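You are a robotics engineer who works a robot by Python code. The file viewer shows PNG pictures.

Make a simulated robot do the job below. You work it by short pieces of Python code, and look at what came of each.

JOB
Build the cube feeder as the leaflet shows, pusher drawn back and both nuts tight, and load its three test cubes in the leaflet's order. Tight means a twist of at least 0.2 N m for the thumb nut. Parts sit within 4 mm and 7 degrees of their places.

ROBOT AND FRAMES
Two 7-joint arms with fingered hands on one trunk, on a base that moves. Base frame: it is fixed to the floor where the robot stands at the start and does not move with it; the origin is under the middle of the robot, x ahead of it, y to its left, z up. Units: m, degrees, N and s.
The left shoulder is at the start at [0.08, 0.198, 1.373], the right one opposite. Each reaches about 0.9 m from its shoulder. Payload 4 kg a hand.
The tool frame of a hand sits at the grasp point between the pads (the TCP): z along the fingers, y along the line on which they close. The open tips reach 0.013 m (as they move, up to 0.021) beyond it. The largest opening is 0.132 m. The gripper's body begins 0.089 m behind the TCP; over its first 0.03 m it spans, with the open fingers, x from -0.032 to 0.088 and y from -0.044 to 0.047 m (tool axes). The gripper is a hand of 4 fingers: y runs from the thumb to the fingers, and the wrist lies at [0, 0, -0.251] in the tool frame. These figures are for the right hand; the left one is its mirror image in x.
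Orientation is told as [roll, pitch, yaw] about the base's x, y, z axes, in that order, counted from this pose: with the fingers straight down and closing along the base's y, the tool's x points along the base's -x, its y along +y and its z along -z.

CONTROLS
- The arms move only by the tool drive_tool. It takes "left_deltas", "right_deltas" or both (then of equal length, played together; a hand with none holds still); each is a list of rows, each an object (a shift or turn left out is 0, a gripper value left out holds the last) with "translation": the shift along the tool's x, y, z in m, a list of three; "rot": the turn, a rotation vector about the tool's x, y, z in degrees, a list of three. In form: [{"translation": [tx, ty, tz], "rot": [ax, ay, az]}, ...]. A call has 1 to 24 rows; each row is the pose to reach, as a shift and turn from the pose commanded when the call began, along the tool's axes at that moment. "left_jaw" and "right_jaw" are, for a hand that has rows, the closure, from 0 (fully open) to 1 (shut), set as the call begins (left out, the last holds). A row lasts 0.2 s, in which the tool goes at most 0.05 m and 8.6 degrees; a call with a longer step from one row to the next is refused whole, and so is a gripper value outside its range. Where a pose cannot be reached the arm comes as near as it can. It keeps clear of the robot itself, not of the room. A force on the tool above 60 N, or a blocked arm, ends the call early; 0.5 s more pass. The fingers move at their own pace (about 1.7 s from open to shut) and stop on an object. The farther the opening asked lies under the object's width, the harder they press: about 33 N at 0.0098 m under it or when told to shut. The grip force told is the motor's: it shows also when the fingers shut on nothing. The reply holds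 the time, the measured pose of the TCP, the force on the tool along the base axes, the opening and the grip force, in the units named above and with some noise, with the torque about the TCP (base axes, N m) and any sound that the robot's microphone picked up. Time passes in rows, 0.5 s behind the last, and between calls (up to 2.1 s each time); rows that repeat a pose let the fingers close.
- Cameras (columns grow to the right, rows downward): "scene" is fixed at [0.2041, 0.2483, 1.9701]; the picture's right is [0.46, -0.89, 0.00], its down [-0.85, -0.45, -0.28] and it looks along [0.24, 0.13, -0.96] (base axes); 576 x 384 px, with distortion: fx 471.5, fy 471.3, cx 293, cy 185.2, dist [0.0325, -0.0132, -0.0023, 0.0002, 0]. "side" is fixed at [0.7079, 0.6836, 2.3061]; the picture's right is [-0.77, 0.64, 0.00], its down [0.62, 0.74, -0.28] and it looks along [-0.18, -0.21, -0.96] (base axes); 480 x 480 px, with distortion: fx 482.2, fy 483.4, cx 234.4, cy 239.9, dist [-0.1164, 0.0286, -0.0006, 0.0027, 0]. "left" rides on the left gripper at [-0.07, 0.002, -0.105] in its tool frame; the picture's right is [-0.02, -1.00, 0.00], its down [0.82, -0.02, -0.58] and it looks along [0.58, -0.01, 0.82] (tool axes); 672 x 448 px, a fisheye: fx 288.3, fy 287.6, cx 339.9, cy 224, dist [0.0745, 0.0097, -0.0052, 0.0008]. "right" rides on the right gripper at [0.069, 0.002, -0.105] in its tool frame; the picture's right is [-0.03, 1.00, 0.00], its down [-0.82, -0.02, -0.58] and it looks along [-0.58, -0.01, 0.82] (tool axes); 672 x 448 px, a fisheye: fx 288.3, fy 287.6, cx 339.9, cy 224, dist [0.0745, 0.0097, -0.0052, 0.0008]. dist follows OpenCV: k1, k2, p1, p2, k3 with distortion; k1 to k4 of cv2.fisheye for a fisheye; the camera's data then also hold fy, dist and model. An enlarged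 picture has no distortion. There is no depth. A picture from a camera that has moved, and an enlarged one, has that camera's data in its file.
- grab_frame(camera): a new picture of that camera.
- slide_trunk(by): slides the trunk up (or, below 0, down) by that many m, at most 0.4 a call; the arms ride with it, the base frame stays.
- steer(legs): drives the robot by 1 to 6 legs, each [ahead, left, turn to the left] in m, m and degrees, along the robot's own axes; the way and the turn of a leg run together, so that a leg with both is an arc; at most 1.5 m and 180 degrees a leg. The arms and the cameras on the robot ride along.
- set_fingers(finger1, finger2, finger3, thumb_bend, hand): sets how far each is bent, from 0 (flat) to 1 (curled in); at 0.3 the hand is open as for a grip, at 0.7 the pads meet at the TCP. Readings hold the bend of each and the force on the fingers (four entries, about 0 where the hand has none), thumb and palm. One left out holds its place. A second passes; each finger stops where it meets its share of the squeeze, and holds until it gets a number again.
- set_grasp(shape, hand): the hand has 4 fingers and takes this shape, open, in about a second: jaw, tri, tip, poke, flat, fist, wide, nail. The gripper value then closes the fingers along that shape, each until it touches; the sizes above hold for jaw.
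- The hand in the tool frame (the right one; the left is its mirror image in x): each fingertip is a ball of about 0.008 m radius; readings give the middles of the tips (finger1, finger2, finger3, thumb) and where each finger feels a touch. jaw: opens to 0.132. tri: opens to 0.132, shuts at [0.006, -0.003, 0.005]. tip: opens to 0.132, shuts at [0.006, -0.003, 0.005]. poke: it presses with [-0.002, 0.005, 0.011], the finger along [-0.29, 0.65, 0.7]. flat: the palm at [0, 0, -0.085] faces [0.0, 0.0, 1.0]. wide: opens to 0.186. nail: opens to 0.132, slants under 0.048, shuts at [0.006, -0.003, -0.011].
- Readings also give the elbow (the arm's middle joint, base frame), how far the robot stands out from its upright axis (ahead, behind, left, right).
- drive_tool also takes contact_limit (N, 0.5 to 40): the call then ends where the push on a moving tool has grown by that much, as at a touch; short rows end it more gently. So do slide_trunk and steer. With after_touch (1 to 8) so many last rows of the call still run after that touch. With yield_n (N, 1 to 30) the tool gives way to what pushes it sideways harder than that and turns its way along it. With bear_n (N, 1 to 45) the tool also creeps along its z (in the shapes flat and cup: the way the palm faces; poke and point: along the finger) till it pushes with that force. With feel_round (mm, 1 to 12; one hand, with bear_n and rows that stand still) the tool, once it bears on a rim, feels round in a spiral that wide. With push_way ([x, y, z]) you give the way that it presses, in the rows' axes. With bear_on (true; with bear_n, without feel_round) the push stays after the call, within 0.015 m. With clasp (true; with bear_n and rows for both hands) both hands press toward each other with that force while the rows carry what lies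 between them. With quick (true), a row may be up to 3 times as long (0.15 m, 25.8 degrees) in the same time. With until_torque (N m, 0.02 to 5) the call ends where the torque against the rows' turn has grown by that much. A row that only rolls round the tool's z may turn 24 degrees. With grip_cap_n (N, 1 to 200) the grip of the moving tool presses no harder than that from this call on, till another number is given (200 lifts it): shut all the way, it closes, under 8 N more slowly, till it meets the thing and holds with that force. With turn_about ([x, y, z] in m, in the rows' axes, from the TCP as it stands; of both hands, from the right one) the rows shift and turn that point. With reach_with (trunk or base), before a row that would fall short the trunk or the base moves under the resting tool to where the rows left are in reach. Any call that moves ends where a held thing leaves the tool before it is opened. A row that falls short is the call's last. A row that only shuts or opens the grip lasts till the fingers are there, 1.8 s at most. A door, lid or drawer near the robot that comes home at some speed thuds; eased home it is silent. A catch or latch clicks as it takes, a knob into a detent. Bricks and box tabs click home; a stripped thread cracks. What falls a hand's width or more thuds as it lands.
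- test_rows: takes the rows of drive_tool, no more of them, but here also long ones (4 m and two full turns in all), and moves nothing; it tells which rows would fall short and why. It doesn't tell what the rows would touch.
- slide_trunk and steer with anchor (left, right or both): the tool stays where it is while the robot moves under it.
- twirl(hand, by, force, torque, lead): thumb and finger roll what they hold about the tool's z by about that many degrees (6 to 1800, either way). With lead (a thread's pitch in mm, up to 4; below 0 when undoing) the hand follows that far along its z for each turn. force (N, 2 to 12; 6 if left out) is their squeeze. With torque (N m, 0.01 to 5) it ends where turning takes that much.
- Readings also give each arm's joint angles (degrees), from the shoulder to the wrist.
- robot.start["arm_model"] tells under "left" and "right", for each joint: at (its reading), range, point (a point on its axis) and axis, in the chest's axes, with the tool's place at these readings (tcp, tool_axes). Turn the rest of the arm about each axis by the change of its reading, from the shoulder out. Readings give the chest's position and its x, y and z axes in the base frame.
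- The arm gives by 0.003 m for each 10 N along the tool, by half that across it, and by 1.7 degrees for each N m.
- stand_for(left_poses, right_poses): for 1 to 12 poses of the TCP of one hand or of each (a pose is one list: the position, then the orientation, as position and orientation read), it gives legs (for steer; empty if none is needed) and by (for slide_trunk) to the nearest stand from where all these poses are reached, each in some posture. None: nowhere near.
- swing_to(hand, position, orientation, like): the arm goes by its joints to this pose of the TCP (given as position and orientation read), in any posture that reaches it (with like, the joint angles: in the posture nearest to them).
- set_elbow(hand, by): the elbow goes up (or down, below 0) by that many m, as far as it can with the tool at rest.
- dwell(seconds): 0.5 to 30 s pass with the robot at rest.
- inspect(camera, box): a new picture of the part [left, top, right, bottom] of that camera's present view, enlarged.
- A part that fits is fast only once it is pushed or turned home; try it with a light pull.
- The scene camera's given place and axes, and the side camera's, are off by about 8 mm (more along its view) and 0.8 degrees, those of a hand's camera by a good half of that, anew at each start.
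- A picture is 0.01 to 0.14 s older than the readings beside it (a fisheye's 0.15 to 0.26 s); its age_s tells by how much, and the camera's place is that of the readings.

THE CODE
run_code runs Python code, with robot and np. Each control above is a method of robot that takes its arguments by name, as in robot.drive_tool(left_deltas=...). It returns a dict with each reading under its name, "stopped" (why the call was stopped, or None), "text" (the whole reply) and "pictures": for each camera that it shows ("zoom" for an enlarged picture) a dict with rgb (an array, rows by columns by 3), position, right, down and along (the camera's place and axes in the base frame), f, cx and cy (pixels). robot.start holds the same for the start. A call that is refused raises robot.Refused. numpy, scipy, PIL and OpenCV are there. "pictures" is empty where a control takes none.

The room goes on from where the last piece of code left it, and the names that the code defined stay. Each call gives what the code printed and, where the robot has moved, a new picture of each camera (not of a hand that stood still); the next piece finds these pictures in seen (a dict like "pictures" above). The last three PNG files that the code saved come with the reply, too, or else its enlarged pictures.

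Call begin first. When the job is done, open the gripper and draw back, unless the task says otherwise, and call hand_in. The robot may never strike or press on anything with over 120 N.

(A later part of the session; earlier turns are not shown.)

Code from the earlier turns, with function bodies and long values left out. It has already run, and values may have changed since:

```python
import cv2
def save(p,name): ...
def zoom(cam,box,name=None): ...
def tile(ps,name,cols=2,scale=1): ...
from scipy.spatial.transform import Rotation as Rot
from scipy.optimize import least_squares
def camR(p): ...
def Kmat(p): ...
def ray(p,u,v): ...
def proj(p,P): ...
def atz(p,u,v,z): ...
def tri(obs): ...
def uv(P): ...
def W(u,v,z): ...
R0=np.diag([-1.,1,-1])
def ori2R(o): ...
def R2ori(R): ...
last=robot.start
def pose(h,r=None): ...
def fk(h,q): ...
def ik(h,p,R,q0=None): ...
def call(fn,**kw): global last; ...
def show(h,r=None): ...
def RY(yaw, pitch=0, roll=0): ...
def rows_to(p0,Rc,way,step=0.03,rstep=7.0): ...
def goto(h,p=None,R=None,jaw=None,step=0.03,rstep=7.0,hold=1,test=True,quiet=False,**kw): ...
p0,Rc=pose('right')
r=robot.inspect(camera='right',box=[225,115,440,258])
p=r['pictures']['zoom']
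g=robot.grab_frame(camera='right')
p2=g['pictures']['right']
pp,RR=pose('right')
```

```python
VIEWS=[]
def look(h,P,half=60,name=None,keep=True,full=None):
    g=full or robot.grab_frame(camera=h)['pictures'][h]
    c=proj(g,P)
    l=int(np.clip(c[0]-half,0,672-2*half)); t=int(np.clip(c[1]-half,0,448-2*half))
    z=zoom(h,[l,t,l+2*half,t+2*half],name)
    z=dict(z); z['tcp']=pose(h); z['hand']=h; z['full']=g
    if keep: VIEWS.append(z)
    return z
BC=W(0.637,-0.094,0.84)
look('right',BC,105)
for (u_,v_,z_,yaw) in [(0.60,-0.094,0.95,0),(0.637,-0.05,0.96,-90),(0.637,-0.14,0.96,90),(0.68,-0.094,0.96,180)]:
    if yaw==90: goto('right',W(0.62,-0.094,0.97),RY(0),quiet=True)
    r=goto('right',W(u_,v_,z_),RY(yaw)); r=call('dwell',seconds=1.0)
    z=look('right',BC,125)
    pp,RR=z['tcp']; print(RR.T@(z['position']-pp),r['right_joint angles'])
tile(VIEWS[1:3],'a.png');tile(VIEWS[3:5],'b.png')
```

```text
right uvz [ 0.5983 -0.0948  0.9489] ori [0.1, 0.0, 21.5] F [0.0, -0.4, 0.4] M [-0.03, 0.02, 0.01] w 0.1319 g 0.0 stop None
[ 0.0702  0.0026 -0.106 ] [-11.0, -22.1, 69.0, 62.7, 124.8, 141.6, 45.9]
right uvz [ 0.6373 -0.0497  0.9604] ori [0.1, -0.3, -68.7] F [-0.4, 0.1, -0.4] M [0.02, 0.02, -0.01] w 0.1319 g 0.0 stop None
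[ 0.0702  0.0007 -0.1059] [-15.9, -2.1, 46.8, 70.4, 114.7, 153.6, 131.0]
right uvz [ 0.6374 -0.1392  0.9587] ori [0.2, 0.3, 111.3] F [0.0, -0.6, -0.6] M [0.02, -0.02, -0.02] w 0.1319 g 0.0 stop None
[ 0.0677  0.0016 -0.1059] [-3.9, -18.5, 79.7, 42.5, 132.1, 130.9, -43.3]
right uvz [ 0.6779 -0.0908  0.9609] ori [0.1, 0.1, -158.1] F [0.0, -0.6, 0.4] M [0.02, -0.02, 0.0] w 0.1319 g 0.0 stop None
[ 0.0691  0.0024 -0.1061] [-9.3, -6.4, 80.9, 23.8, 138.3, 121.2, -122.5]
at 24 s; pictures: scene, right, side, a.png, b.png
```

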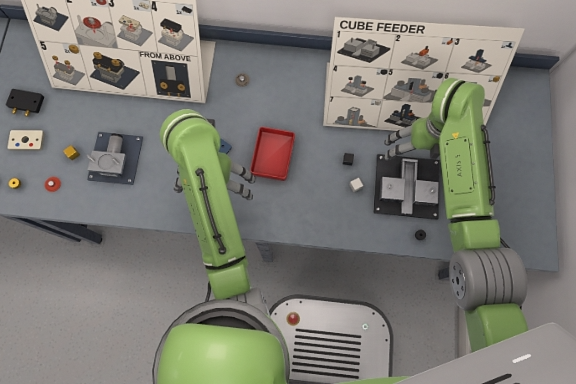

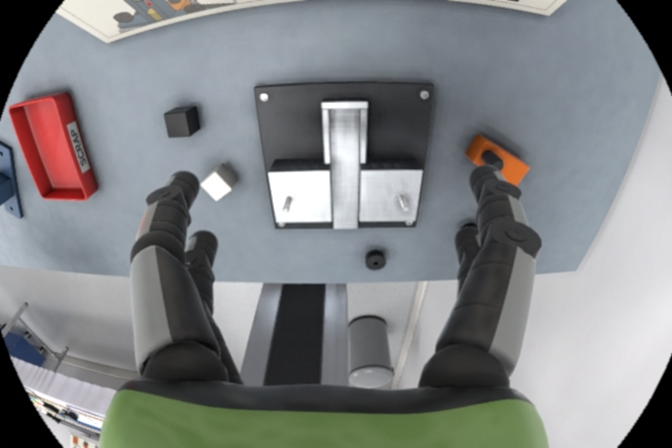

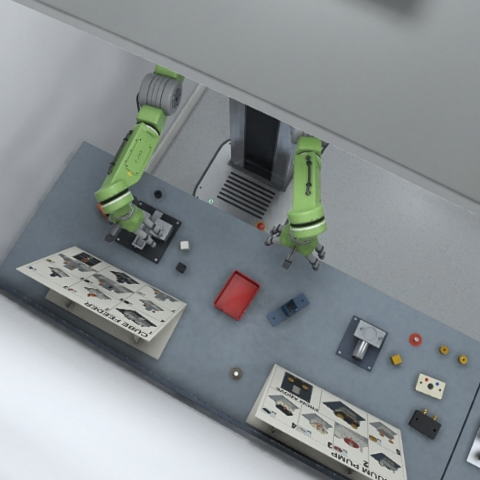

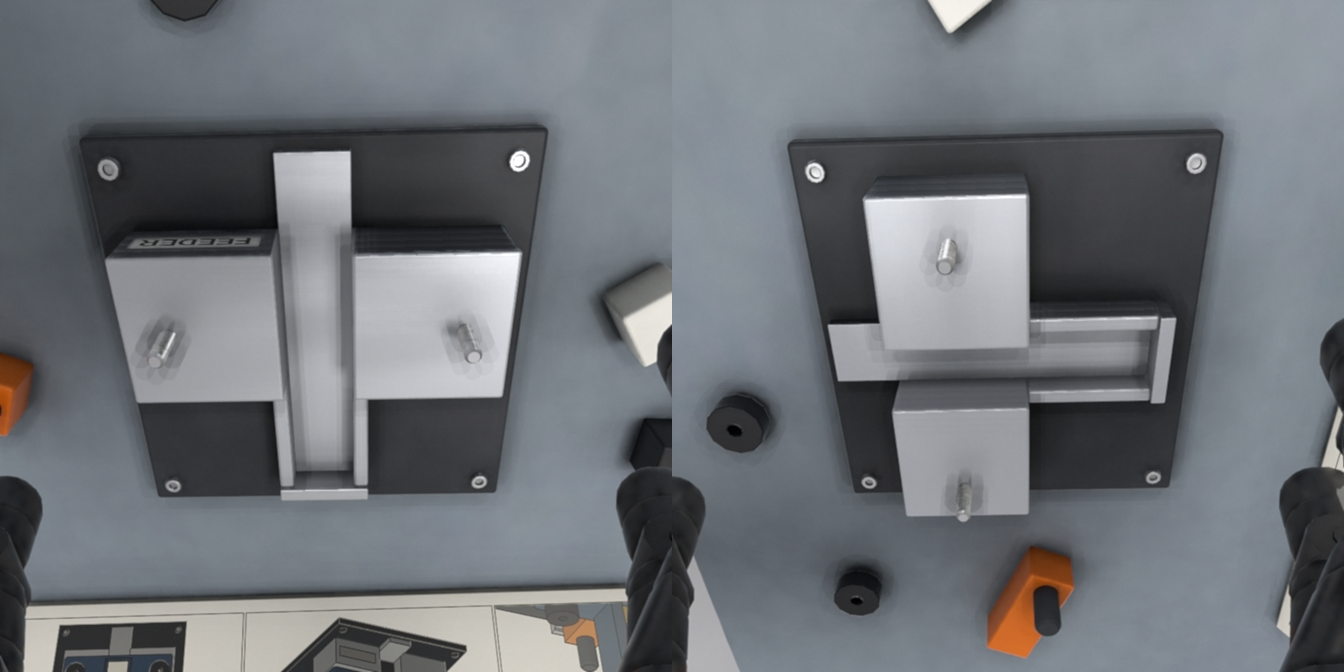

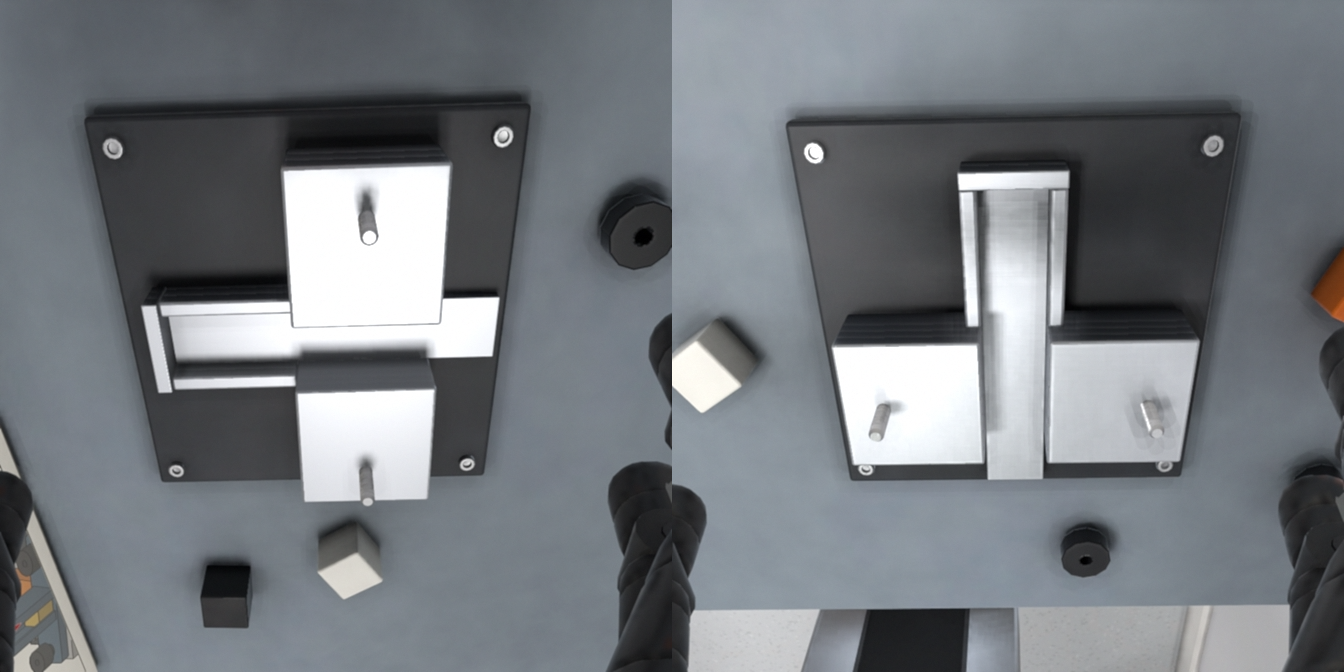

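```python
OBS={1:{'sFR':(108,169),'sFL':(519.5,160),'sBR':(173,485),'sBL':(479,481),'stR':(155,360),'stL':(474,356),
        'RbFO':(107,258),'RbFI':(273,255),'RbBI':(283,400),'RbBO':(136,402),'LbFI':(355,254),'LbFO':(521,251),'LbBO':(502,396),'LbBI':(355,399),'wR':(282,499),'wL':(367,498),'fR':(274,153),'fL':(351,151)},
     2:{'sFL':(815-672,172),'sBL':(1196-672,163),'sFR':(869-672,482),'sBR':(1153-672,477),'stL':(945-672,267),'stR':(963-672,516),
        'LbFO':(865-672,198),'LbBO':(1028-672,195),'LbBI':(1028-672,346),'LbFI':(884-672,348),'RbFO':(906-672,515),'RbBO':(1028-672,513),'wL':(1175-672,318),'wR':(1164-672,402),'fL':(829-672,324),'fR':(837-672,380)},
     3:{'sBR':(113,148),'sFR':(503,136),'sBL':(176,470),'sFL':(467,464),'stR':(369,237),'stL':(367.5,501),
        'RbBO':(283,169),'RbFO':(450,164),'RbFI':(440,322),'RbBI':(293,326),'LbBO':(305,500),'LbFO':(428,498),'wR':(143,306),'wL':(159,392),'fR':(498,297),'fL':(492,355)},
     4:{'sBL':(814-672,153),'sBR':(1213-672,145),'stL':(875-672,436),'stR':(1157-672,432),
        'LbBO':(833-672,346),'LbBI':(977-672,344),'LbFI':(983-672,462),'LbFO':(854-672,463),'RbBI':(1051-672,342),'RbBO':(1198-672,339),'RbFO':(1182-672,460),'RbFI':(1047-672,462),'wL':(958-672,173),'wR':(1069-672,171)}}
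def blob(z,c,rad=14):
    g=cv2.cvtColor(np.asarray(z['rgb']).astype('uint8'),cv2.COLOR_RGB2GRAY).astype(float)
    x0,y0=int(c[0])-rad,int(c[1])-rad; w=g[y0:y0+2*rad+1,x0:x0+2*rad+1]
    th=(np.percentile(w,90)+np.median(np.r_[w[0],w[-1]]))/2
    m=(w>th).astype('uint8'); cs,_=cv2.findContours(m,cv2.RETR_EXTERNAL,cv2.CHAIN_APPROX_NONE)
    h=cv2.convexHull(max(cs,key=len)); M=cv2.moments(h)
    return (x0+M['m10']/M['m00'],y0+M['m01']/M['m00'])
for i in OBS:
    for k in OBS[i]:
        if k[0]=='s' and k[1]!='t':
            b=blob(VIEWS[i],OBS[i][k]); 
            if np.hypot(b[0]-OBS[i][k][0],b[1]-OBS[i][k][1])<2: OBS[i][k]=b
def fixcam(z,x):
    z=dict(z); R=camR(z); z['position']=np.array(z['position'])+R@x[:3]; R=R@Rot.from_rotvec(x[3:6]).as_matrix()
    z['right'],z['down'],z['along']=R.T; return z
def bundle(OBS,x0=np.zeros(6),persig=None):
    names=sorted({k for i in OBS for k in OBS[i]}); ids=sorted(OBS)
    P0=np.array([tri([(VIEWS[i],*OBS[i][k]) for i in OBS if k in OBS[i]])[0] for k in names])
    n=len(names)
    def f(x):
        P=x[6:6+3*n].reshape(-1,3); res=[x[:3]/0.005*0.5,x[3:6]/0.01*0.5]
        for j,i in enumerate(ids):
            z=fixcam(VIEWS[i],x[:6])
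            if persig:
                e=x[6+3*n+6*j:6+3*n+6*j+6]; z=fixcam(z,e); res+= [e[:3]/persig[0]*0.6,e[3:]/persig[1]*0.6]
            ks=list(OBS[i]); res.append((np.atleast_2d(proj(z,P[[names.index(k) for k in ks]]))-np.array([OBS[i][k] for k in ks])).ravel())
        return np.concatenate(res)
    s=least_squares(f,np.r_[x0,P0.ravel(),np.zeros(6*len(ids) if persig else 0)],x_scale=0.001)
    print('rms',np.sqrt(np.mean(s.fun**2)),'max',np.abs(s.fun).max(),'cam',s.x[:3]*1000,np.degrees(s.x[3:6]))
    if persig: print(s.x[6+3*n:].reshape(-1,6)*np.r_[[1000]*3,[57.3]*3])
    return s.x[:6],dict(zip(names,s.x[6:6+3*n].reshape(-1,3))),s
XC,PT,s=bundle(OBS)
for k in PT: print(k,uv(PT[k]))
XC2,PT2,s=bundle(OBS,persig=(0.001,0.002))
```

```text
rms 1.3102388534609222 max 5.753375176839029 cam [ -5.4673 -29.8928  42.0542] [-0.1022  2.4012 -3.4991]
LbBI [ 0.6475 -0.0849  0.7964]
LbBO [ 0.6437 -0.0333  0.7961]
LbFI [ 0.5961 -0.0884  0.7956]
LbFO [ 0.5927 -0.0368  0.7957]
RbBI [ 0.6495 -0.1109  0.7964]
RbBO [ 0.653  -0.1624  0.7965]
RbFI [ 0.5981 -0.1141  0.7959]
RbFO [ 0.6018 -0.166   0.7963]
fL [ 0.5711 -0.0906  0.7723]
fR [ 0.5728 -0.1149  0.7728]
sBL [ 0.7018 -0.0268  0.7693]
sBR [ 0.7113 -0.1608  0.7696]
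sFL [ 0.5717 -0.0357  0.7701]
sFR [ 0.5811 -0.1694  0.7701]
stL [ 0.6193 -0.0503  0.8161]
stR [ 0.6263 -0.1489  0.8158]
wL [ 0.7012 -0.0765  0.7852]
wR [ 0.7036 -0.1118  0.7853]
rms 0.5018332862209882 max 2.700159203407111 cam [ 3.1898 -0.3486 -0.0468] [ 0.048  -0.0891 -0.2081]
[[-0.0867  0.2125 -0.0977  0.0276  0.0362 -0.0702]
 [ 0.5086 -0.1926  0.3544 -0.0665  0.0979 -0.0681]
 [ 0.2954 -0.096  -0.7264 -0.0141  0.0345  0.0413]
 [-0.6287  0.0668  0.4683  0.0544 -0.171   0.0912]]
at 24 s; pictures: none, as the robot has not moved
```

```python
for k in PT2: print(k,uv(PT2[k]))
d1=(PT2['sBL']-PT2['sFL']+PT2['sBR']-PT2['sFR']); d2=PT2['sFL']-PT2['sFR']+PT2['sBL']-PT2['sBR']
print(np.degrees(np.arctan2(d1[1],d1[0])),np.degrees(np.arctan2(d2[1],d2[0]))-90,np.linalg.norm(d1)/2,np.linalg.norm(d2)/2,np.linalg.norm(PT2['stL']-PT2['stR']))
r=goto('right',W(0.64,-0.16,0.97),RY(60),quiet=True)
r=goto('right',W(0.62,-0.25,0.94),RY(0)); call('dwell',seconds=1)
za=look('right',W(0.646,-0.249,0.83),50,'a.png')
r=goto('right',W(0.646,-0.22,0.94),RY(-90)); call('dwell',seconds=1)
zb=look('right',W(0.646,-0.249,0.83),50,'b.png')
```

```text
LbBI [ 0.6484 -0.085   0.847 ]
LbBO [ 0.6482 -0.0333  0.8465]
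LbFI [ 0.5967 -0.0849  0.846 ]
LbFO [ 0.597  -0.0331  0.846 ]
RbBI [ 0.6483 -0.1111  0.8463]
RbBO [ 0.6482 -0.1632  0.8465]
RbFI [ 0.5965 -0.1107  0.8457]
RbFO [ 0.5966 -0.1632  0.8462]
fL [ 0.5713 -0.0857  0.8221]
fR [ 0.5712 -0.1102  0.8227]
sBL [ 0.7069 -0.0308  0.8194]
sBR [ 0.7067 -0.1658  0.8194]
sFL [ 0.5758 -0.0307  0.82  ]
sFR [ 0.5756 -0.1656  0.8199]
stL [ 0.6227 -0.0485  0.8665]
stR [ 0.6224 -0.1477  0.866 ]
wL [ 0.7027 -0.0805  0.8354]
wR [ 0.7025 -0.1161  0.8355]
21.447909941826428 21.406255866320734 0.1310745821261208 0.1349062598227868 0.09921431076021747
right uvz [ 0.6198 -0.2488  0.9401] ori [0.1, -0.4, 21.4] F [-0.4, -1.2, -0.6] M [-0.02, 0.01, 0.04] w 0.1319 g 0.0 stop None
right uvz [ 0.647  -0.2239  0.9416] ori [0.0, 0.1, -68.7] F [-0.9, 0.2, -0.1] M [0.02, -0.01, 0.02] w 0.1319 g 0.1 stop None
at 36 s; pictures: scene, right, side, a.png, b.png
```

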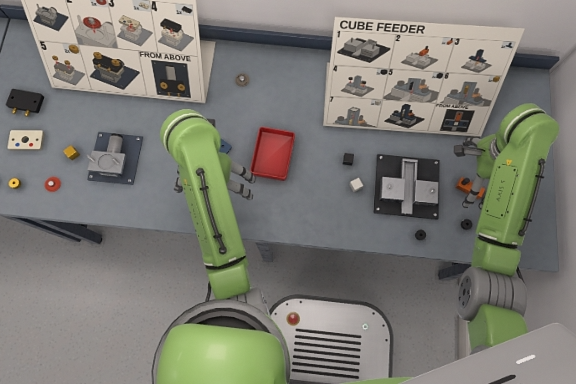

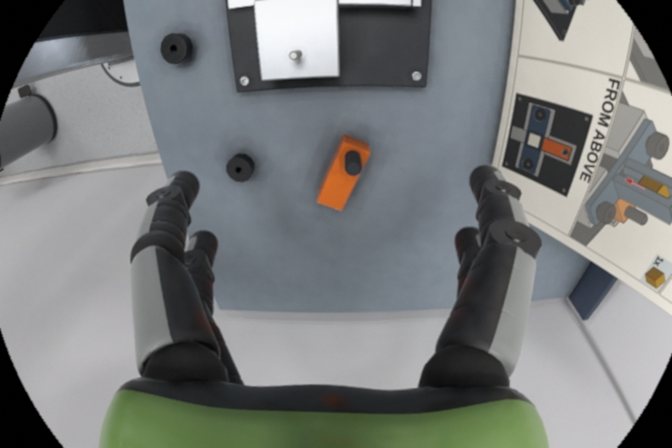

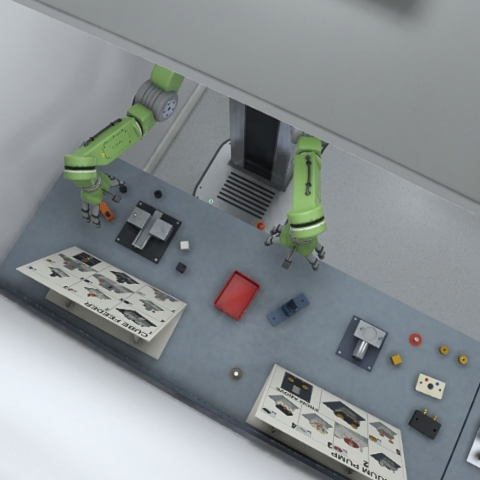

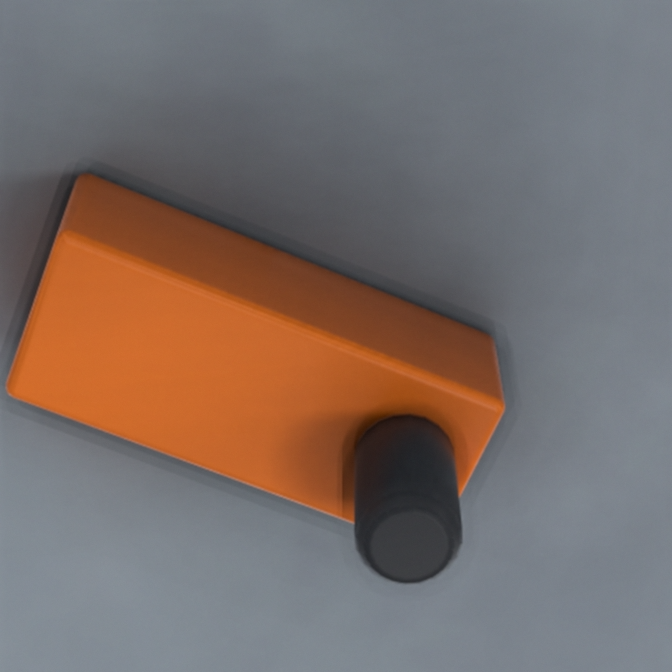

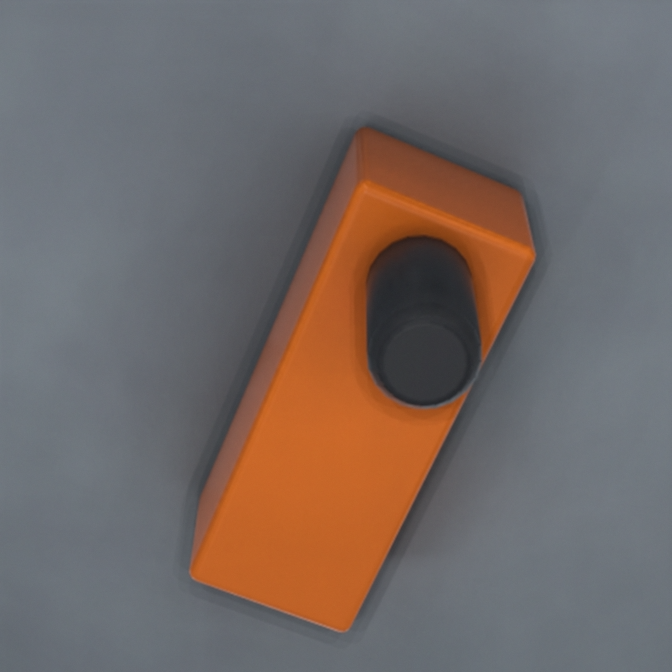

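```python
XC=XC2.copy(); PT=PT2
def C(z): return fixcam(z,XC) if z.get('hand','right')=='right' else fixcam(z,XCL)
A,B=C(za),C(zb)
for n,a,b in [('top knob-near',(505,406),(365,183)),('top far-near',(64,236),(191,576)),('top far-far',(7,391),(347,632)),('knobtop',(409,544),(424,363)),('bot knob-near',(493,334),(361,127))]:
    P,e=tri([(A,*a),(B,*b)]); print(n,uv(P),e)
print(uv(atz(B,535,256,0.831)))
```

```text
top knob-near [ 0.6521 -0.2258  0.8327] [0.0003595571357660698, 0.00035955713576620615]
top far-near [ 0.6283 -0.2788  0.833 ] [5.184870756043629e-05, 5.1848707560566e-05]
top far-far [ 0.6489 -0.2886  0.8319] [0.0002494509743574528, 0.0002494509743574606]
knobtop [ 0.6584 -0.2384  0.8557] [0.00013454391696181777, 0.00013454391696190863]
bot knob-near [ 0.6517 -0.2259  0.8112] [0.00038884421444590966, 0.00038884421444585545]
[ 0.6727 -0.236   0.831 ]
at 36 s; pictures: none, as the robot has not moved
```

```python
def fing(h,r=None):
    r=r or last
    print('  shape',r[h+'_shape'],'w',r[h+'_width'],'g',r[h+'_grip_force'],'bend',r[h+'_bend'],'ff',r[h+'_finger forces'],'tips',r[h+'_fingertips'])
def grip(h,jaw,n=2,**kw):
    r=call('drive_tool',**{h+'_deltas':[{}]*n,h+'_jaw':float(jaw)},**kw); fing(h,r); return r
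ims=[]
goto('right',W(0.62,-0.224,0.95),RY(-60),quiet=True)
FP={}
for sh in ['tri','tip','nail']:
    r=call('set_grasp',shape=sh,hand='right'); fing('right')
    for j in [0.6,0.8,1.0]:
        r=grip('right',j,n=3)
        if j==0.8:
            g=robot.grab_frame(camera='right')['pictures']['right']; ims.append(g); FP[sh]=(g,r,look('right',pose('right')[0],90,keep=False))
    grip('right',0.0,n=3)
tile(ims,'a.png'); tile([FP[k][2] for k in FP],'b.png',3)
```

```text
shape tri w 0.1319 g 0.1 bend [0.3, 0.3, 0.3, 0.3] ff [0.0, 0.0, 0.1, 0.0, 0.0, 0.0] tips [[0.0187, 0.0745, 0.0049], [-0.0179, 0.0747, 0.0045], [-0.0183, -0.0743, 0.004], [0.0177, -0.0741, 0.0053]]
  shape tri w 0.0524 g 0.0 bend [0.54, 0.54, 0.54, 0.54] ff [0.0, 0.0, 0.0, 0.1, 0.1, 0.1] tips [[0.0183, 0.0333, 0.0051], [-0.0185, 0.0343, 0.0043], [-0.0179, -0.0339, 0.0052], [0.0171, -0.0339, 0.0049]]
  shape tri w 0.0261 g 0.0 bend [0.62, 0.62, 0.62, 0.62] ff [0.1, 0.1, 0.0, 0.0, 0.0, 0.1] tips [[0.0174, 0.0213, 0.005], [-0.0171, 0.0209, 0.0043], [-0.0183, -0.0206, 0.0055], [0.0182, -0.0216, 0.0049]]
  shape tri w 0.0005 g 32.7 bend [0.71, 0.72, 0.72, 0.71] ff [0.0, 0.0, 0.0, 0.1, 0.1, 0.0] tips [[0.0185, 0.0057, 0.0035], [-0.0179, 0.0041, 0.0035], [-0.0178, -0.0037, 0.004], [0.018, -0.004, 0.004]]
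  shape tri w 0.132 g 0.0 bend [0.3, 0.3, 0.3, 0.3] ff [0.0, 0.0, 0.0, 0.1, 0.0, 0.1] tips [[0.0182, 0.0737, 0.0048], [-0.0181, 0.0743, 0.0052], [-0.0178, -0.0739, 0.0045], [0.0181, -0.0746, 0.0051]]
  shape tip w 0.132 g 0.0 bend [0.3, 0.3, 0.3, 0.3] ff [0.0, 0.0, 0.0, 0.1, 0.1, 0.1] tips [[0.0182, 0.0737, 0.0048], [-0.0181, 0.0743, 0.0052], [-0.0178, -0.0739, 0.0045], [0.0181, -0.0746, 0.0051]]
  shape tip w 0.0524 g 0.1 bend [0.54, 0.54, 0.54, 0.54] ff [0.1, 0.0, 0.1, 0.1, 0.1, 0.0] tips [[0.0182, 0.0336, 0.0054], [-0.0182, 0.0337, 0.0063], [-0.0176, -0.0339, 0.0059], [0.0186, -0.0354, 0.0055]]
  shape tip w 0.0247 g 0.0 bend [0.62, 0.62, 0.62, 0.63] ff [0.1, 0.0, 0.0, 0.0, 0.0, 0.0] tips [[0.0177, 0.0207, 0.0047], [-0.0178, 0.0207, 0.0046], [-0.0187, -0.0209, 0.0041], [0.0188, -0.0209, 0.0057]]
  shape tip w 0.0001 g 33.0 bend [0.71, 0.71, 0.72, 0.7] ff [0.0, 0.0, 0.0, 0.0, 0.0, 0.0] tips [[0.0177, 0.0069, 0.0038], [-0.0174, 0.0062, 0.0044], [-0.0172, -0.0028, 0.0037], [0.0184, -0.0021, 0.0039]]
  shape tip w 0.1322 g 0.0 bend [0.3, 0.3, 0.3, 0.3] ff [0.0, 0.0, 0.1, 0.0, 0.1, 0.0] tips [[0.0182, 0.0743, 0.0051], [-0.0179, 0.0731, 0.0058], [-0.018, -0.0741, 0.0053], [0.0184, -0.0744, 0.0049]]
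  shape nail w 0.1322 g 0.0 bend [0.3, 0.3, 0.3, 0.3] ff [0.0, 0.0, 0.0, 0.0, 0.0, 0.0] tips [[0.0182, 0.0743, 0.0051], [-0.0179, 0.0731, 0.0058], [-0.018, -0.0741, 0.0053], [0.0184, -0.0744, 0.0049]]
  shape nail w 0.0524 g 0.1 bend [0.57, 0.57, 0.57, 0.4] ff [0.0, 0.0, 0.0, 0.0, 0.0, 0.0] tips [[0.0185, 0.0339, -0.0086], [-0.0181, 0.0345, -0.0079], [-0.0184, -0.0344, -0.0076], [0.018, -0.034, -0.0071]]
  shape nail w 0.0239 g 0.0 bend [0.68, 0.68, 0.68, 0.51] ff [0.0, 0.0, 0.0, 0.1, 0.0, 0.1] tips [[0.0184, 0.0216, -0.0112], [-0.0179, 0.0201, -0.0119], [-0.0176, -0.0216, -0.0108], [0.0181, -0.0208, -0.0109]]
  shape nail w 0.0 g 33.1 bend [0.76, 0.76, 0.76, 0.86] ff [0.1, 0.0, 0.0, 0.0, 0.1, 0.0] tips [[0.0183, 0.0048, -0.0125], [-0.0178, 0.0044, -0.0119], [-0.0177, -0.0046, -0.011], [0.018, -0.0049, -0.012]]
  shape nail w 0.1311 g 0.0 bend [0.3, 0.3, 0.3, 0.31] ff [0.0, 0.1, 0.1, 0.0, 0.1, 0.0] tips [[0.0183, 0.0732, 0.0056], [-0.0178, 0.0741, 0.0059], [-0.0185, -0.0739, 0.0063], [0.0177, -0.0737, 0.0045]]
at 63 s; pictures: scene, right, side, a.png
```

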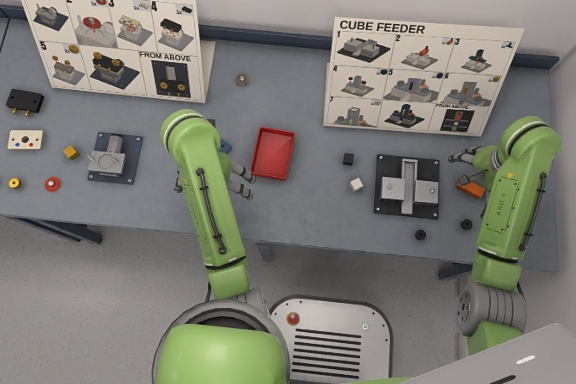

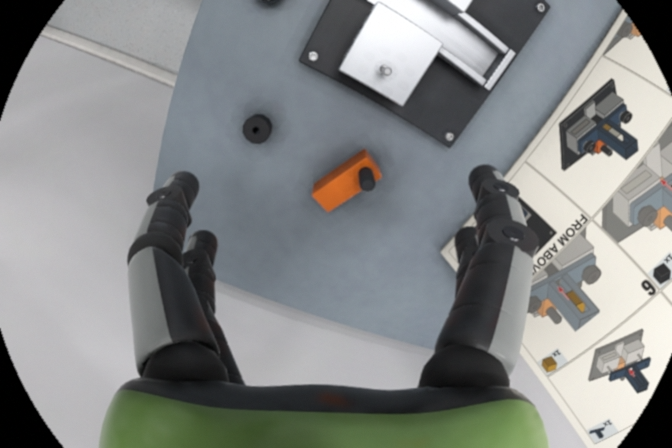

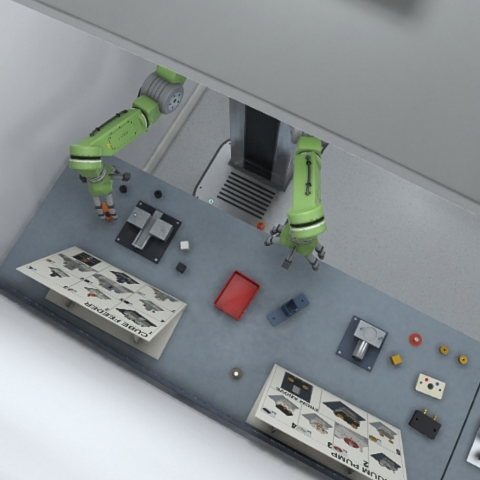

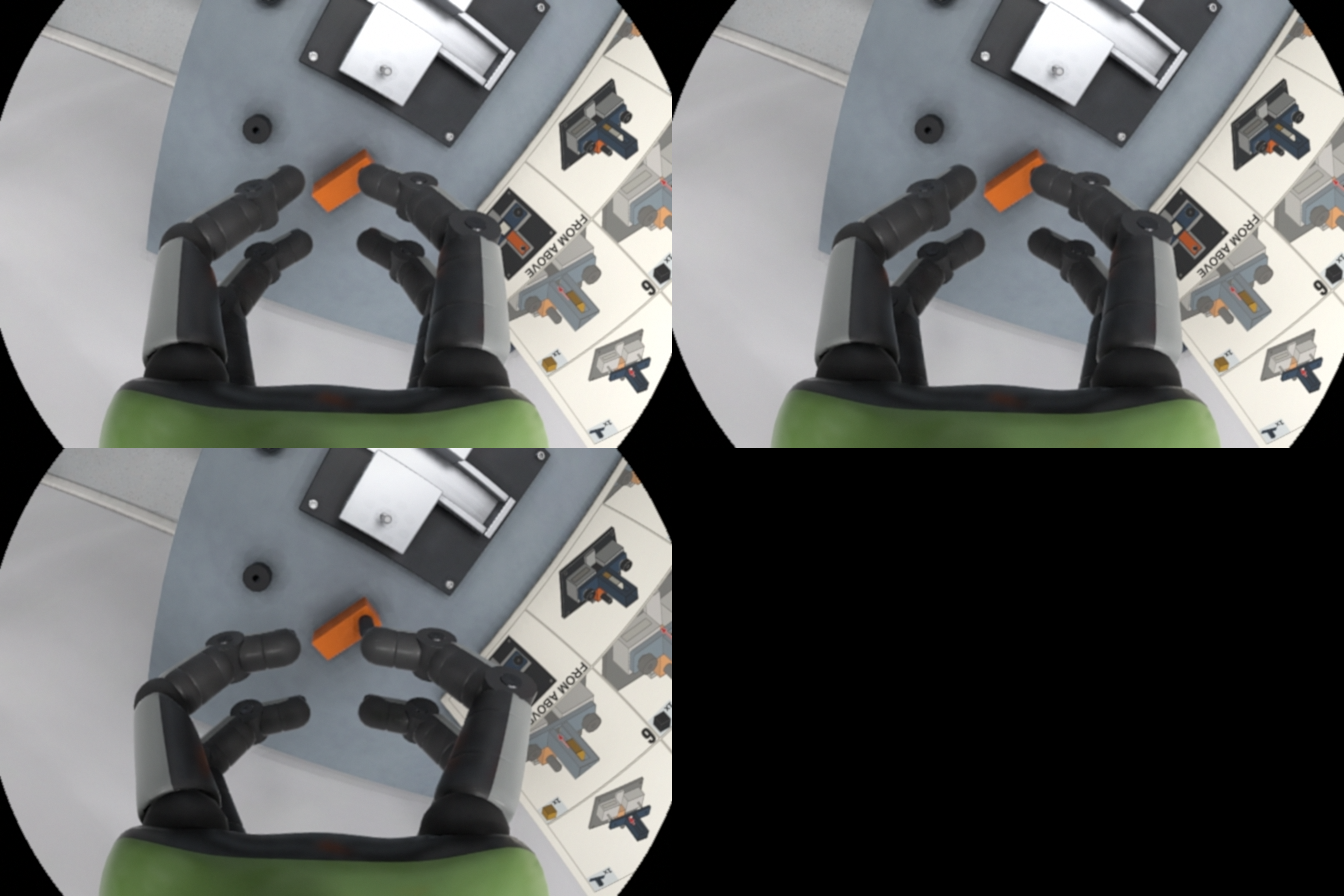

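```python
offs=[];rots=[]
for z in VIEWS+[FP[k][2] for k in FP]:
    pp,RR=z['tcp']; offs.append(RR.T@(z['position']-pp)); rots.append(Rot.from_matrix(RR.T@camR(z)))
    print(offs[-1]*1000,(Rot.from_matrix(RR.T@camR(z))*rots[0].inv()).as_rotvec(degrees=True))
G_t=np.mean(offs,0); G_R=Rot.concatenate(rots).mean().as_matrix(); print(G_t,G_R)
def toolcam(z,x=None):
    x=XC if x is None else x
    z=dict(z); z['position']=G_t.copy(); z['right'],z['down'],z['along']=G_R.T
    return fixcam(z,x)
def circ(img,z,P,rad,col=(255,0,0)):
    d=np.array(P)-z['position']; L=np.linalg.norm(d); d/=L
    a=np.cross(d,[0.3,0.5,0.8]); a/=np.linalg.norm(a); b=np.cross(d,a); t=np.linspace(0,2*np.pi,40)
    rr=rad*L/np.sqrt(L*L-rad*rad)
    q=proj(z,np.array(P)+rr*(np.outer(np.cos(t),a)+np.outer(np.sin(t),b)))
    cv2.polylines(img,[np.round(q*16).astype(np.int32)],True,col,1,cv2.LINE_AA,4)
ims=[]
for k in ['tip','nail']:
    z=FP[k][2]; img=np.ascontiguousarray(z['rgb']).astype('uint8').copy()
    zz={'tip':0.005,'nail':-0.0112}[k]
    for sx in (1,-1):
        for sy in (1,-1): circ(img,toolcam(z),[0.018*sx,0.021*sy,zz],0.008)
    ims.append(img)
tile(ims,'a.png')
```

```text
[  69.5439    3.7148 -103.6937] [0. 0. 0.]
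[  70.2064    2.5826 -105.9957] [ 0.0349 -0.0945  0.0458]
[  70.2366    0.7399 -105.8673] [-0.0899 -0.0717  0.1765]
[  67.6837    1.59   -105.9402] [-0.0591 -0.0588  0.0586]
[  69.078     2.3561 -106.0556] [-0.0784 -0.1454  0.0343]
[  70.1853    1.6996 -105.8898] [-0.1698 -0.03    0.1287]
[  70.7518    1.4088 -103.9793] [-0.1691 -0.0859  0.1143]
[  70.1067    0.7113 -105.9982] [-0.1151 -0.0979 -0.0179]
[  70.1067    0.7113 -105.9982] [-0.1151 -0.0979 -0.0179]
[  70.1067    0.7113 -105.9982] [-0.1151 -0.0979 -0.0179]
[ 0.0698  0.0016 -0.1055] [[-0.025  -0.8165 -0.5768]
 [ 0.9997 -0.0201 -0.0148]
 [ 0.0005 -0.577   0.8168]]
at 63 s; pictures: a.png
```

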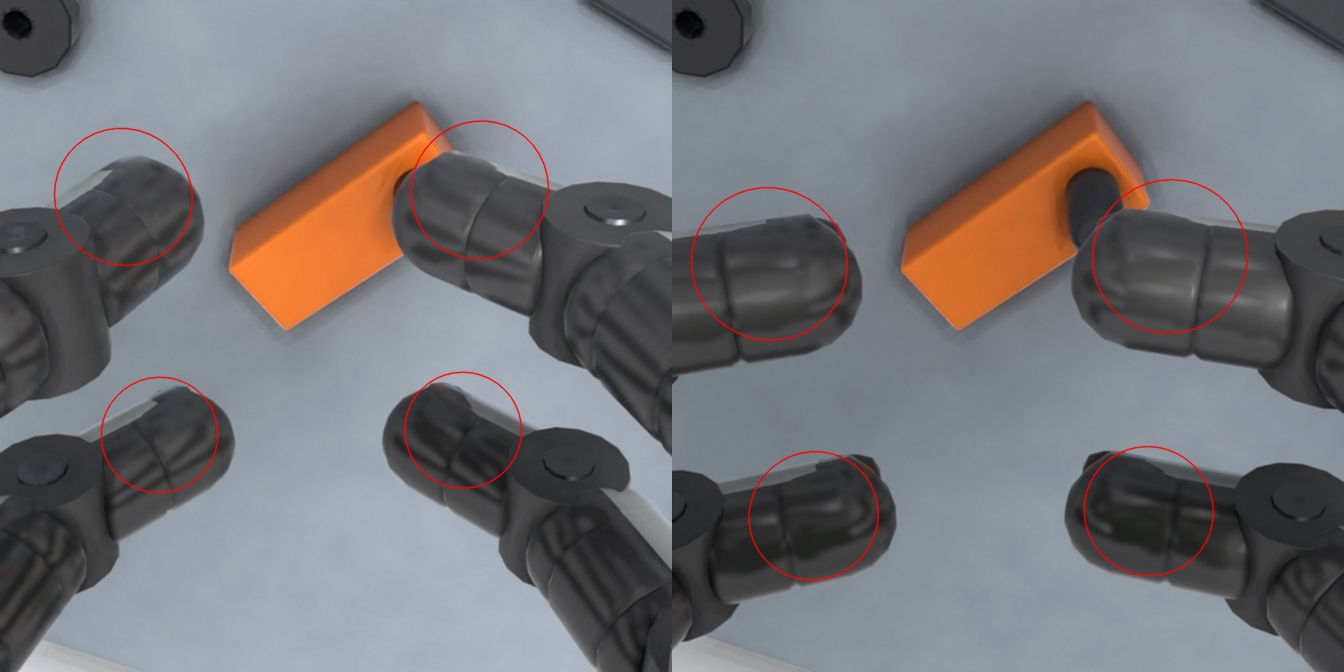

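```python
GS={'right':[],'left':[]}
for z in VIEWS: 
    pp,RR=z['tcp']; GS['right'].append((RR.T@(z['position']-pp),RR.T@camR(z)))
call('set_grasp',shape='tip',hand='right')
ps=[]
for i in range(10):
    s_=1 if i%4<2 else -1
    r=call('drive_tool',right_deltas=[{'translation':[0.002*s_,0.002*s_,-0.002*s_]}]*3)
    g=r['pictures']['right']; pp,RR=pose('right',r)
    GS['right'].append((RR.T@(g['position']-pp),RR.T@camR(g)))
    if i==0: g0=g;p0=pp;Rr=RR
    print(Rr.T@(g['position']-g0['position'])*1000,Rr.T@(pp-p0)*1000,Rot.from_matrix(camR(g)@camR(g0).T).as_rotvec(degrees=True))
print(np.mean([a for a,b in GS['right']],0),np.std([a for a,b in GS['right']],0))
```

```text
Traceback (most recent call last):
  File "code17", line 10, in <module>
    g=r['pictures']['right']; pp,RR=pose('right',r)
      ~~~~~~~~~~~~~^^^^^^^^^
KeyError: 'right'
at 64 s; pictures: scene, side
```

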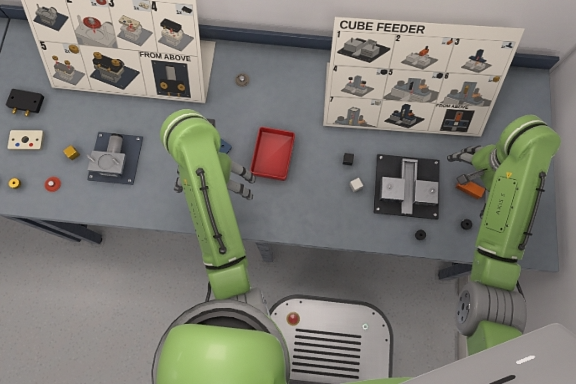

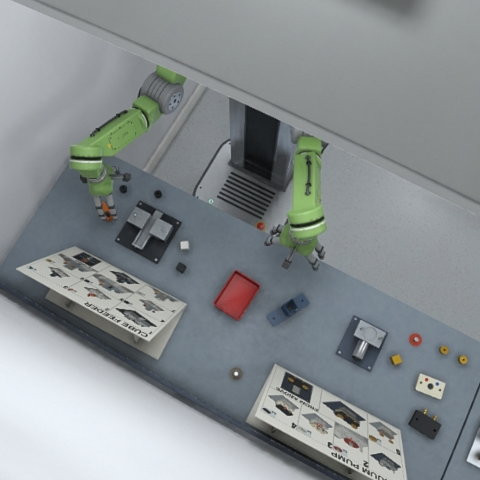

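```python
print(list(r['pictures']))
def frame(h): return robot.grab_frame(camera=h)['pictures'][h]
for i in range(12):
    s_=1 if i%4<2 else -1
    r=call('drive_tool',right_deltas=[{'translation':[0.003*s_,0.003*s_,-0.003*s_]}]*3)
    g=frame('right'); pp,RR=pose('right',r)
    GS['right'].append((RR.T@(g['position']-pp),RR.T@camR(g)))
    if i==0: g0=g;p0=pp;Rr=RR
    print(Rr.T@(g['position']-g0['position'])*1000,Rr.T@(pp-p0)*1000,Rot.from_matrix(camR(g)@camR(g0).T).as_rotvec(degrees=True))
print(np.mean([a for a,b in GS['right']],0),np.std([a for a,b in GS['right']],0))
```

```text
[]
[0. 0. 0.] [0. 0. 0.] [ 0. -0.  0.]
[ 2.8403  1.9632 -2.2932] [ 2.9316  4.3169 -0.9849] [-0.0755  0.0157 -0.1344]
[-1.7009 -1.3313  0.5954] [-0.9536  0.8801  2.6031] [-0.0289  0.0036 -0.0101]
[-3.1194 -3.917   2.6863] [-3.541  -3.9667  3.3862] [-0.0229  0.0485 -0.0554]
[-0.1878  0.4066 -0.1986] [0.4525 0.4023 1.2014] [-0.0266  0.1044  0.0773]
[ 2.2151  2.4643 -2.8914] [ 1.8861  3.4916 -1.9878] [ 0.0409  0.0307 -0.0621]
[-0.4203 -1.3216 -1.8046] [-0.1865 -0.8702 -1.303 ] [-0.002   0.0863 -0.0602]
[-2.4187 -1.9148  1.9933] [-4.5117 -1.6515  1.9942] [ 0.002   0.0681 -0.0607]
[ 0.2968 -0.1066 -0.7004] [-0.7034  0.5632 -0.498 ] [ 0.0385 -0.0201 -0.031 ]
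[ 2.839   3.249  -3.7887] [ 3.6192  3.9019 -2.6864] [-0.0163  0.0534 -0.1236]
[-1.3279  0.4224 -0.5985] [-1.4212 -0.015  -0.6001] [0.0098 0.0394 0.06  ]
[-2.948  -3.535   0.6877] [-3.0892 -2.9192  3.1898] [0.0511 0.0365 0.0048]
[ 0.0698  0.0017 -0.1056] [0.0008 0.0009 0.0009]
at 73 s; pictures: scene, side
```

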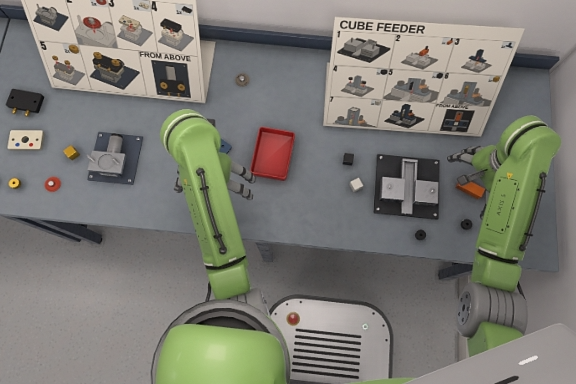

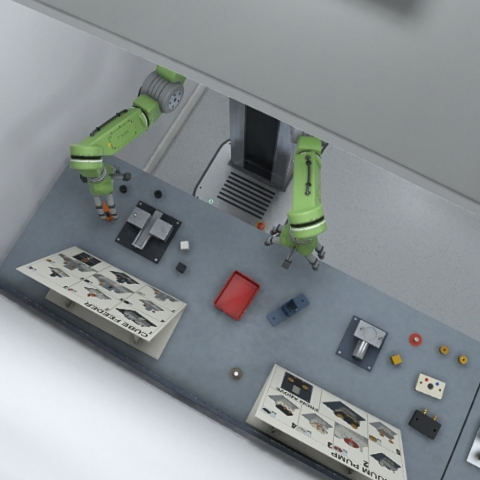

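```python
G={'right':(np.mean([a for a,b in GS['right']],0),Rot.from_matrix([b for a,b in GS['right']]).mean().as_matrix())}
G_t,G_R=G['right']
CMD={}
def meas(h):
    pp,RR=pose(h)
    if h not in G: return pp,RR
    g=frame(h); R2=camR(g)@G[h][1].T; Rm=Rot.from_matrix([RR,R2]).mean().as_matrix()
    p2=g['position']-Rm@G[h][0]
    return (pp+p2)/2,Rm
def sync(h): CMD[h]=meas(h)
def go(h,p=None,R=None,jaw=None,step=0.03,rstep=7.0,hold=1,quiet=False,gain=0.25,**kw):
    p0,Rc=CMD[h]
    p=p0 if p is None else np.array(p,float); R=Rc if R is None else R
    rows=rows_to(p0,Rc,[(p,R)],step,rstep)
    if len(rows)+hold>24:
        rv=Rot.from_matrix(Rc.T@R).as_rotvec()
        r=go(h,(p+p0)/2,Rc@Rot.from_rotvec(rv/2).as_matrix(),jaw,step,rstep,0,True,0,**kw)
        if r['stopped']: return r
        return go(h,p,R,jaw,step,rstep,hold,quiet,gain,**kw)
    rows=rows+[rows[-1]]*hold
    a={h+'_deltas':rows}
    if jaw is not None: a[h+'_jaw']=float(jaw)
    r=call('drive_tool',**a,**kw)
    if r['stopped'] or 'bear_n' in kw or 'yield_n' in kw: sync(h)
    else:
        if gain>0:
            pm,Rm=meas(h); e=pm-p; er=Rot.from_matrix(Rm@R.T).as_rotvec()
            if np.linalg.norm(e)>0.003 or np.linalg.norm(er)>0.015: print('  OFF by',uv(e)*1000,np.degrees(er)); 
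            CMD[h]=(p+gain*e,Rot.from_rotvec(gain*er).as_matrix()@R)
        else: CMD[h]=(p,R)
    if not quiet or r['stopped']: show(h,r)
    return r
def rel(h,du=0,dv=0,dz=0,yaw=0,about=None,**kw):
    p,R=CMD[h]; Rz=Rot.from_euler('z',yaw,degrees=True).as_matrix()
    if about is not None:
        c=p+R@np.array(about); p=c+Rz@(p-c)
    kw.setdefault('gain',0)
    return go(h,p+W(du,dv,dz),Rz@R,**kw)
sync('right')
go('right',W(0.56,-0.31,0.90),RY(-24.2),jaw=0.75)
go('right',W(0.56,-0.31,0.84))
r=go('right',W(0.56,-0.31,0.815),step=0.002,contact_limit=2); print(r['text']); print(uv(CMD['right'][0]))
```

```text
right uvz [ 0.5606 -0.3123  0.9   ] ori [-0.2, 0.2, -2.8] F [-0.2, 0.1, -0.1] M [-0.01, 0.03, 0.0] w 0.0365 g 0.0 stop None
right uvz [ 0.5613 -0.3115  0.8392] ori [-0.2, 0.1, -2.9] F [-0.2, 0.0, -0.7] M [-0.01, -0.06, -0.02] w 0.0329 g 0.1 stop None
right uvz [ 0.5587 -0.3111  0.8152] ori [-0.2, 0.0, -2.9] F [-0.6, 0.0, 1.2] M [0.06, -0.04, -0.01] w 0.033 g 0.1 stop stopped in row 14 (right hand): the force on the tool changed by as much as was asked; the commanded pose now lies on the row's line, as far along as the tool got
clock: 79.3
left_position: [0.369, 0.5241, 1.0258]
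left_orientation: [0.1, 0.0, 21.6]
left_contact_force: [0.6, 0.2, -0.1]
left_moment: [0.04, 0.01, -0.02]
left_width: 0.1317
left_grip_force: 0.2
left_shape: jaw
left_bend: [0.3, 0.3, 0.3, 0.3]
left_finger forces: [0.0, 0.0, 0.0, 0.0, 0.0, 0.0]
left_fingertips: [[-0.0183, 0.0741, 0.0051], [0.0179, 0.0747, 0.0048], [0.0175, -0.0739, 0.005], [-0.0177, -0.074, 0.0047]]
left_joint angles: [21.6, -39.7, 90.3, 64.7, 65.7, -154.5, 134.0]
left_elbow: [0.155, 0.3236, 1.1796]
right_position: [0.6339, -0.0847, 0.8152]
right_orientation: [-0.2, 0.0, -2.9]
right_contact_force: [-0.6, 0.0, 1.2]
right_moment: [0.06, -0.04, -0.01]
right_width: 0.033
right_grip_force: 0.1
right_shape: tip
right_bend: [0.6, 0.6, 0.6, 0.6]
right_finger forces: [0.3, 0.8, 0.0, 0.1, 0.0, 0.0]
right_fingertips: [[0.0179, 0.0241, 0.0046], [-0.0183, 0.0237, 0.0046], [-0.0185, -0.0243, 0.0057], [0.0182, -0.0246, 0.0055]]
right_touch: [[0.0169, 0.0234, 0.0149], [-0.0193, 0.0242, 0.0138], -, -]
right_joint angles: [22.9, -14.7, 38.8, 68.6, 142.5, 113.4, 54.2]
right_elbow: [0.3286, -0.0765, 1.088]
right joints allow a turn about the tool's z of: [120.0, -230.0]
trunk travel left (down, up): [-0.799, 0.041]
robot x, y, heading: [0.1174, 0.0767, 21.6]
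stands out: [0.489, 0.275, 0.405, 0.409]
chest position: [0.1225, 0.0807, 1.3892]
chest axes: [[0.93, 0.3675, -0.0013], [-0.3675, 0.93, 0.0], [0.0012, 0.0005, 1.0]]
stopped in row 14 (right hand): the force on the tool changed by as much as was asked; the commanded pose now lies on the row's line, as far along as the tool got
[ 0.5583 -0.3104  0.8153]
at 79 s; pictures: scene, right, side
```

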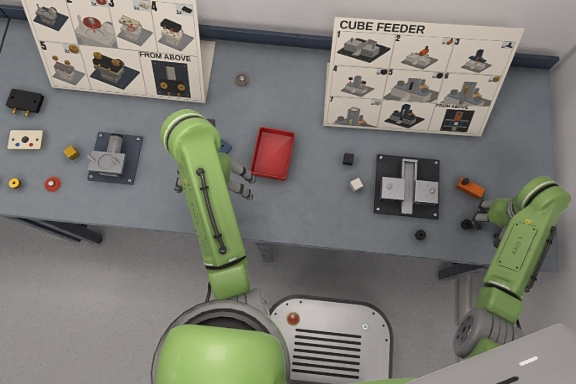

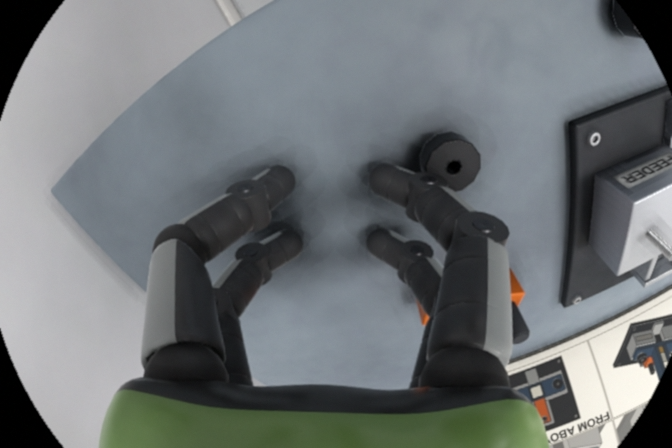

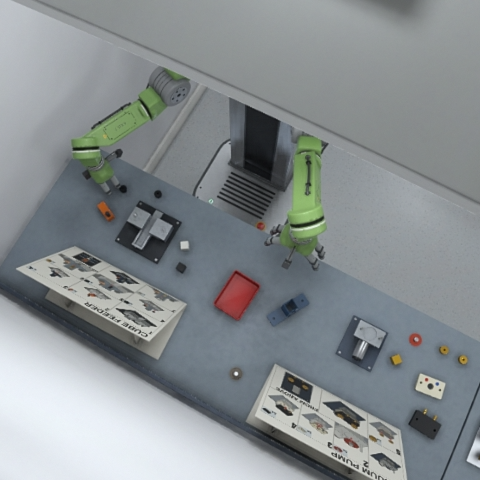

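```python
rel('right',dz=0.05,quiet=True)
go('right',W(0.58,-0.28,0.96),RY(0),quiet=True,jaw=0.0)
def screws(h,names=('sFL','sFR','sBL','sBR'),x=None):
    g=frame(h); out={}; crops=[]
    gc=fixcam(g,XC if x is None else x)
    for k in names:
        c=proj(gc,PT[k])
        if not(16<c[0]<656 and 16<c[1]<432): continue
        z=zoom(h,[c[0]-16,c[1]-16,c[0]+16,c[1]+16]) if False else look(h,PT[k],40,keep=False,full=gc)
        out[k]=z
    return out
n0=len(VIEWS); 
for (u_,v_,z_,R) in [(0.59,-0.14,0.96,RY(0,0,25)),(0.59,-0.05,0.96,RY(0,0,-25)),(0.635,-0.098,0.96,RY(0,22,0)),(0.55,-0.098,0.96,RY(0,-18,0))]:
    p0,Rc=CMD['right']; t=robot.test_rows(right_deltas=rows_to(p0,Rc,[(W(u_,v_,z_),R)]))['text']
    if not t.startswith('every'): print(t); continue
    go('right',W(u_,v_,z_),R); call('dwell',seconds=1)
    z=look('right',BC,115)
    pp,RR=z['tcp']; GS['right'].append((RR.T@(z['position']-pp),RR.T@camR(z)))
ims=[]
for z in VIEWS[n0:]:
    img=np.array(z['rgb']).astype('uint8').copy()
    for k in PT: cv2.circle(img,tuple(int(round(a)) for a in proj(C(z),PT[k])),2,(255,0,0),-1)
    ims.append(img)
tile(ims[:2],'a.png'); tile(ims[2:],'b.png'); print(n0,len(VIEWS))
```

```text
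OFF by [1.8863 0.7025 2.7488] [-0.1404  0.0545  0.1945]
right uvz [ 0.5927 -0.1402  0.9621] ori [24.9, 0.1, 21.7] F [0.3, -2.3, 0.5] M [0.04, -0.02, 0.0] w 0.1316 g 0.0 stop None
right uvz [ 0.5891 -0.0492  0.958 ] ori [-25.1, 0.0, 21.2] F [0.0, 0.7, -1.3] M [-0.01, 0.01, 0.05] w 0.1316 g 0.1 stop None
right uvz [ 0.6348 -0.0978  0.958 ] ori [0.1, 22.3, 21.6] F [1.1, 0.2, 0.2] M [-0.01, -0.02, 0.03] w 0.1316 g 0.0 stop None
right uvz [ 0.5496 -0.0971  0.9595] ori [-0.1, -17.9, 21.5] F [0.7, 0.4, -0.4] M [-0.02, -0.01, 0.02] w 0.1316 g 0.1 stop None
7 11
at 93 s; pictures: scene, right, side, a.png, b.png
```

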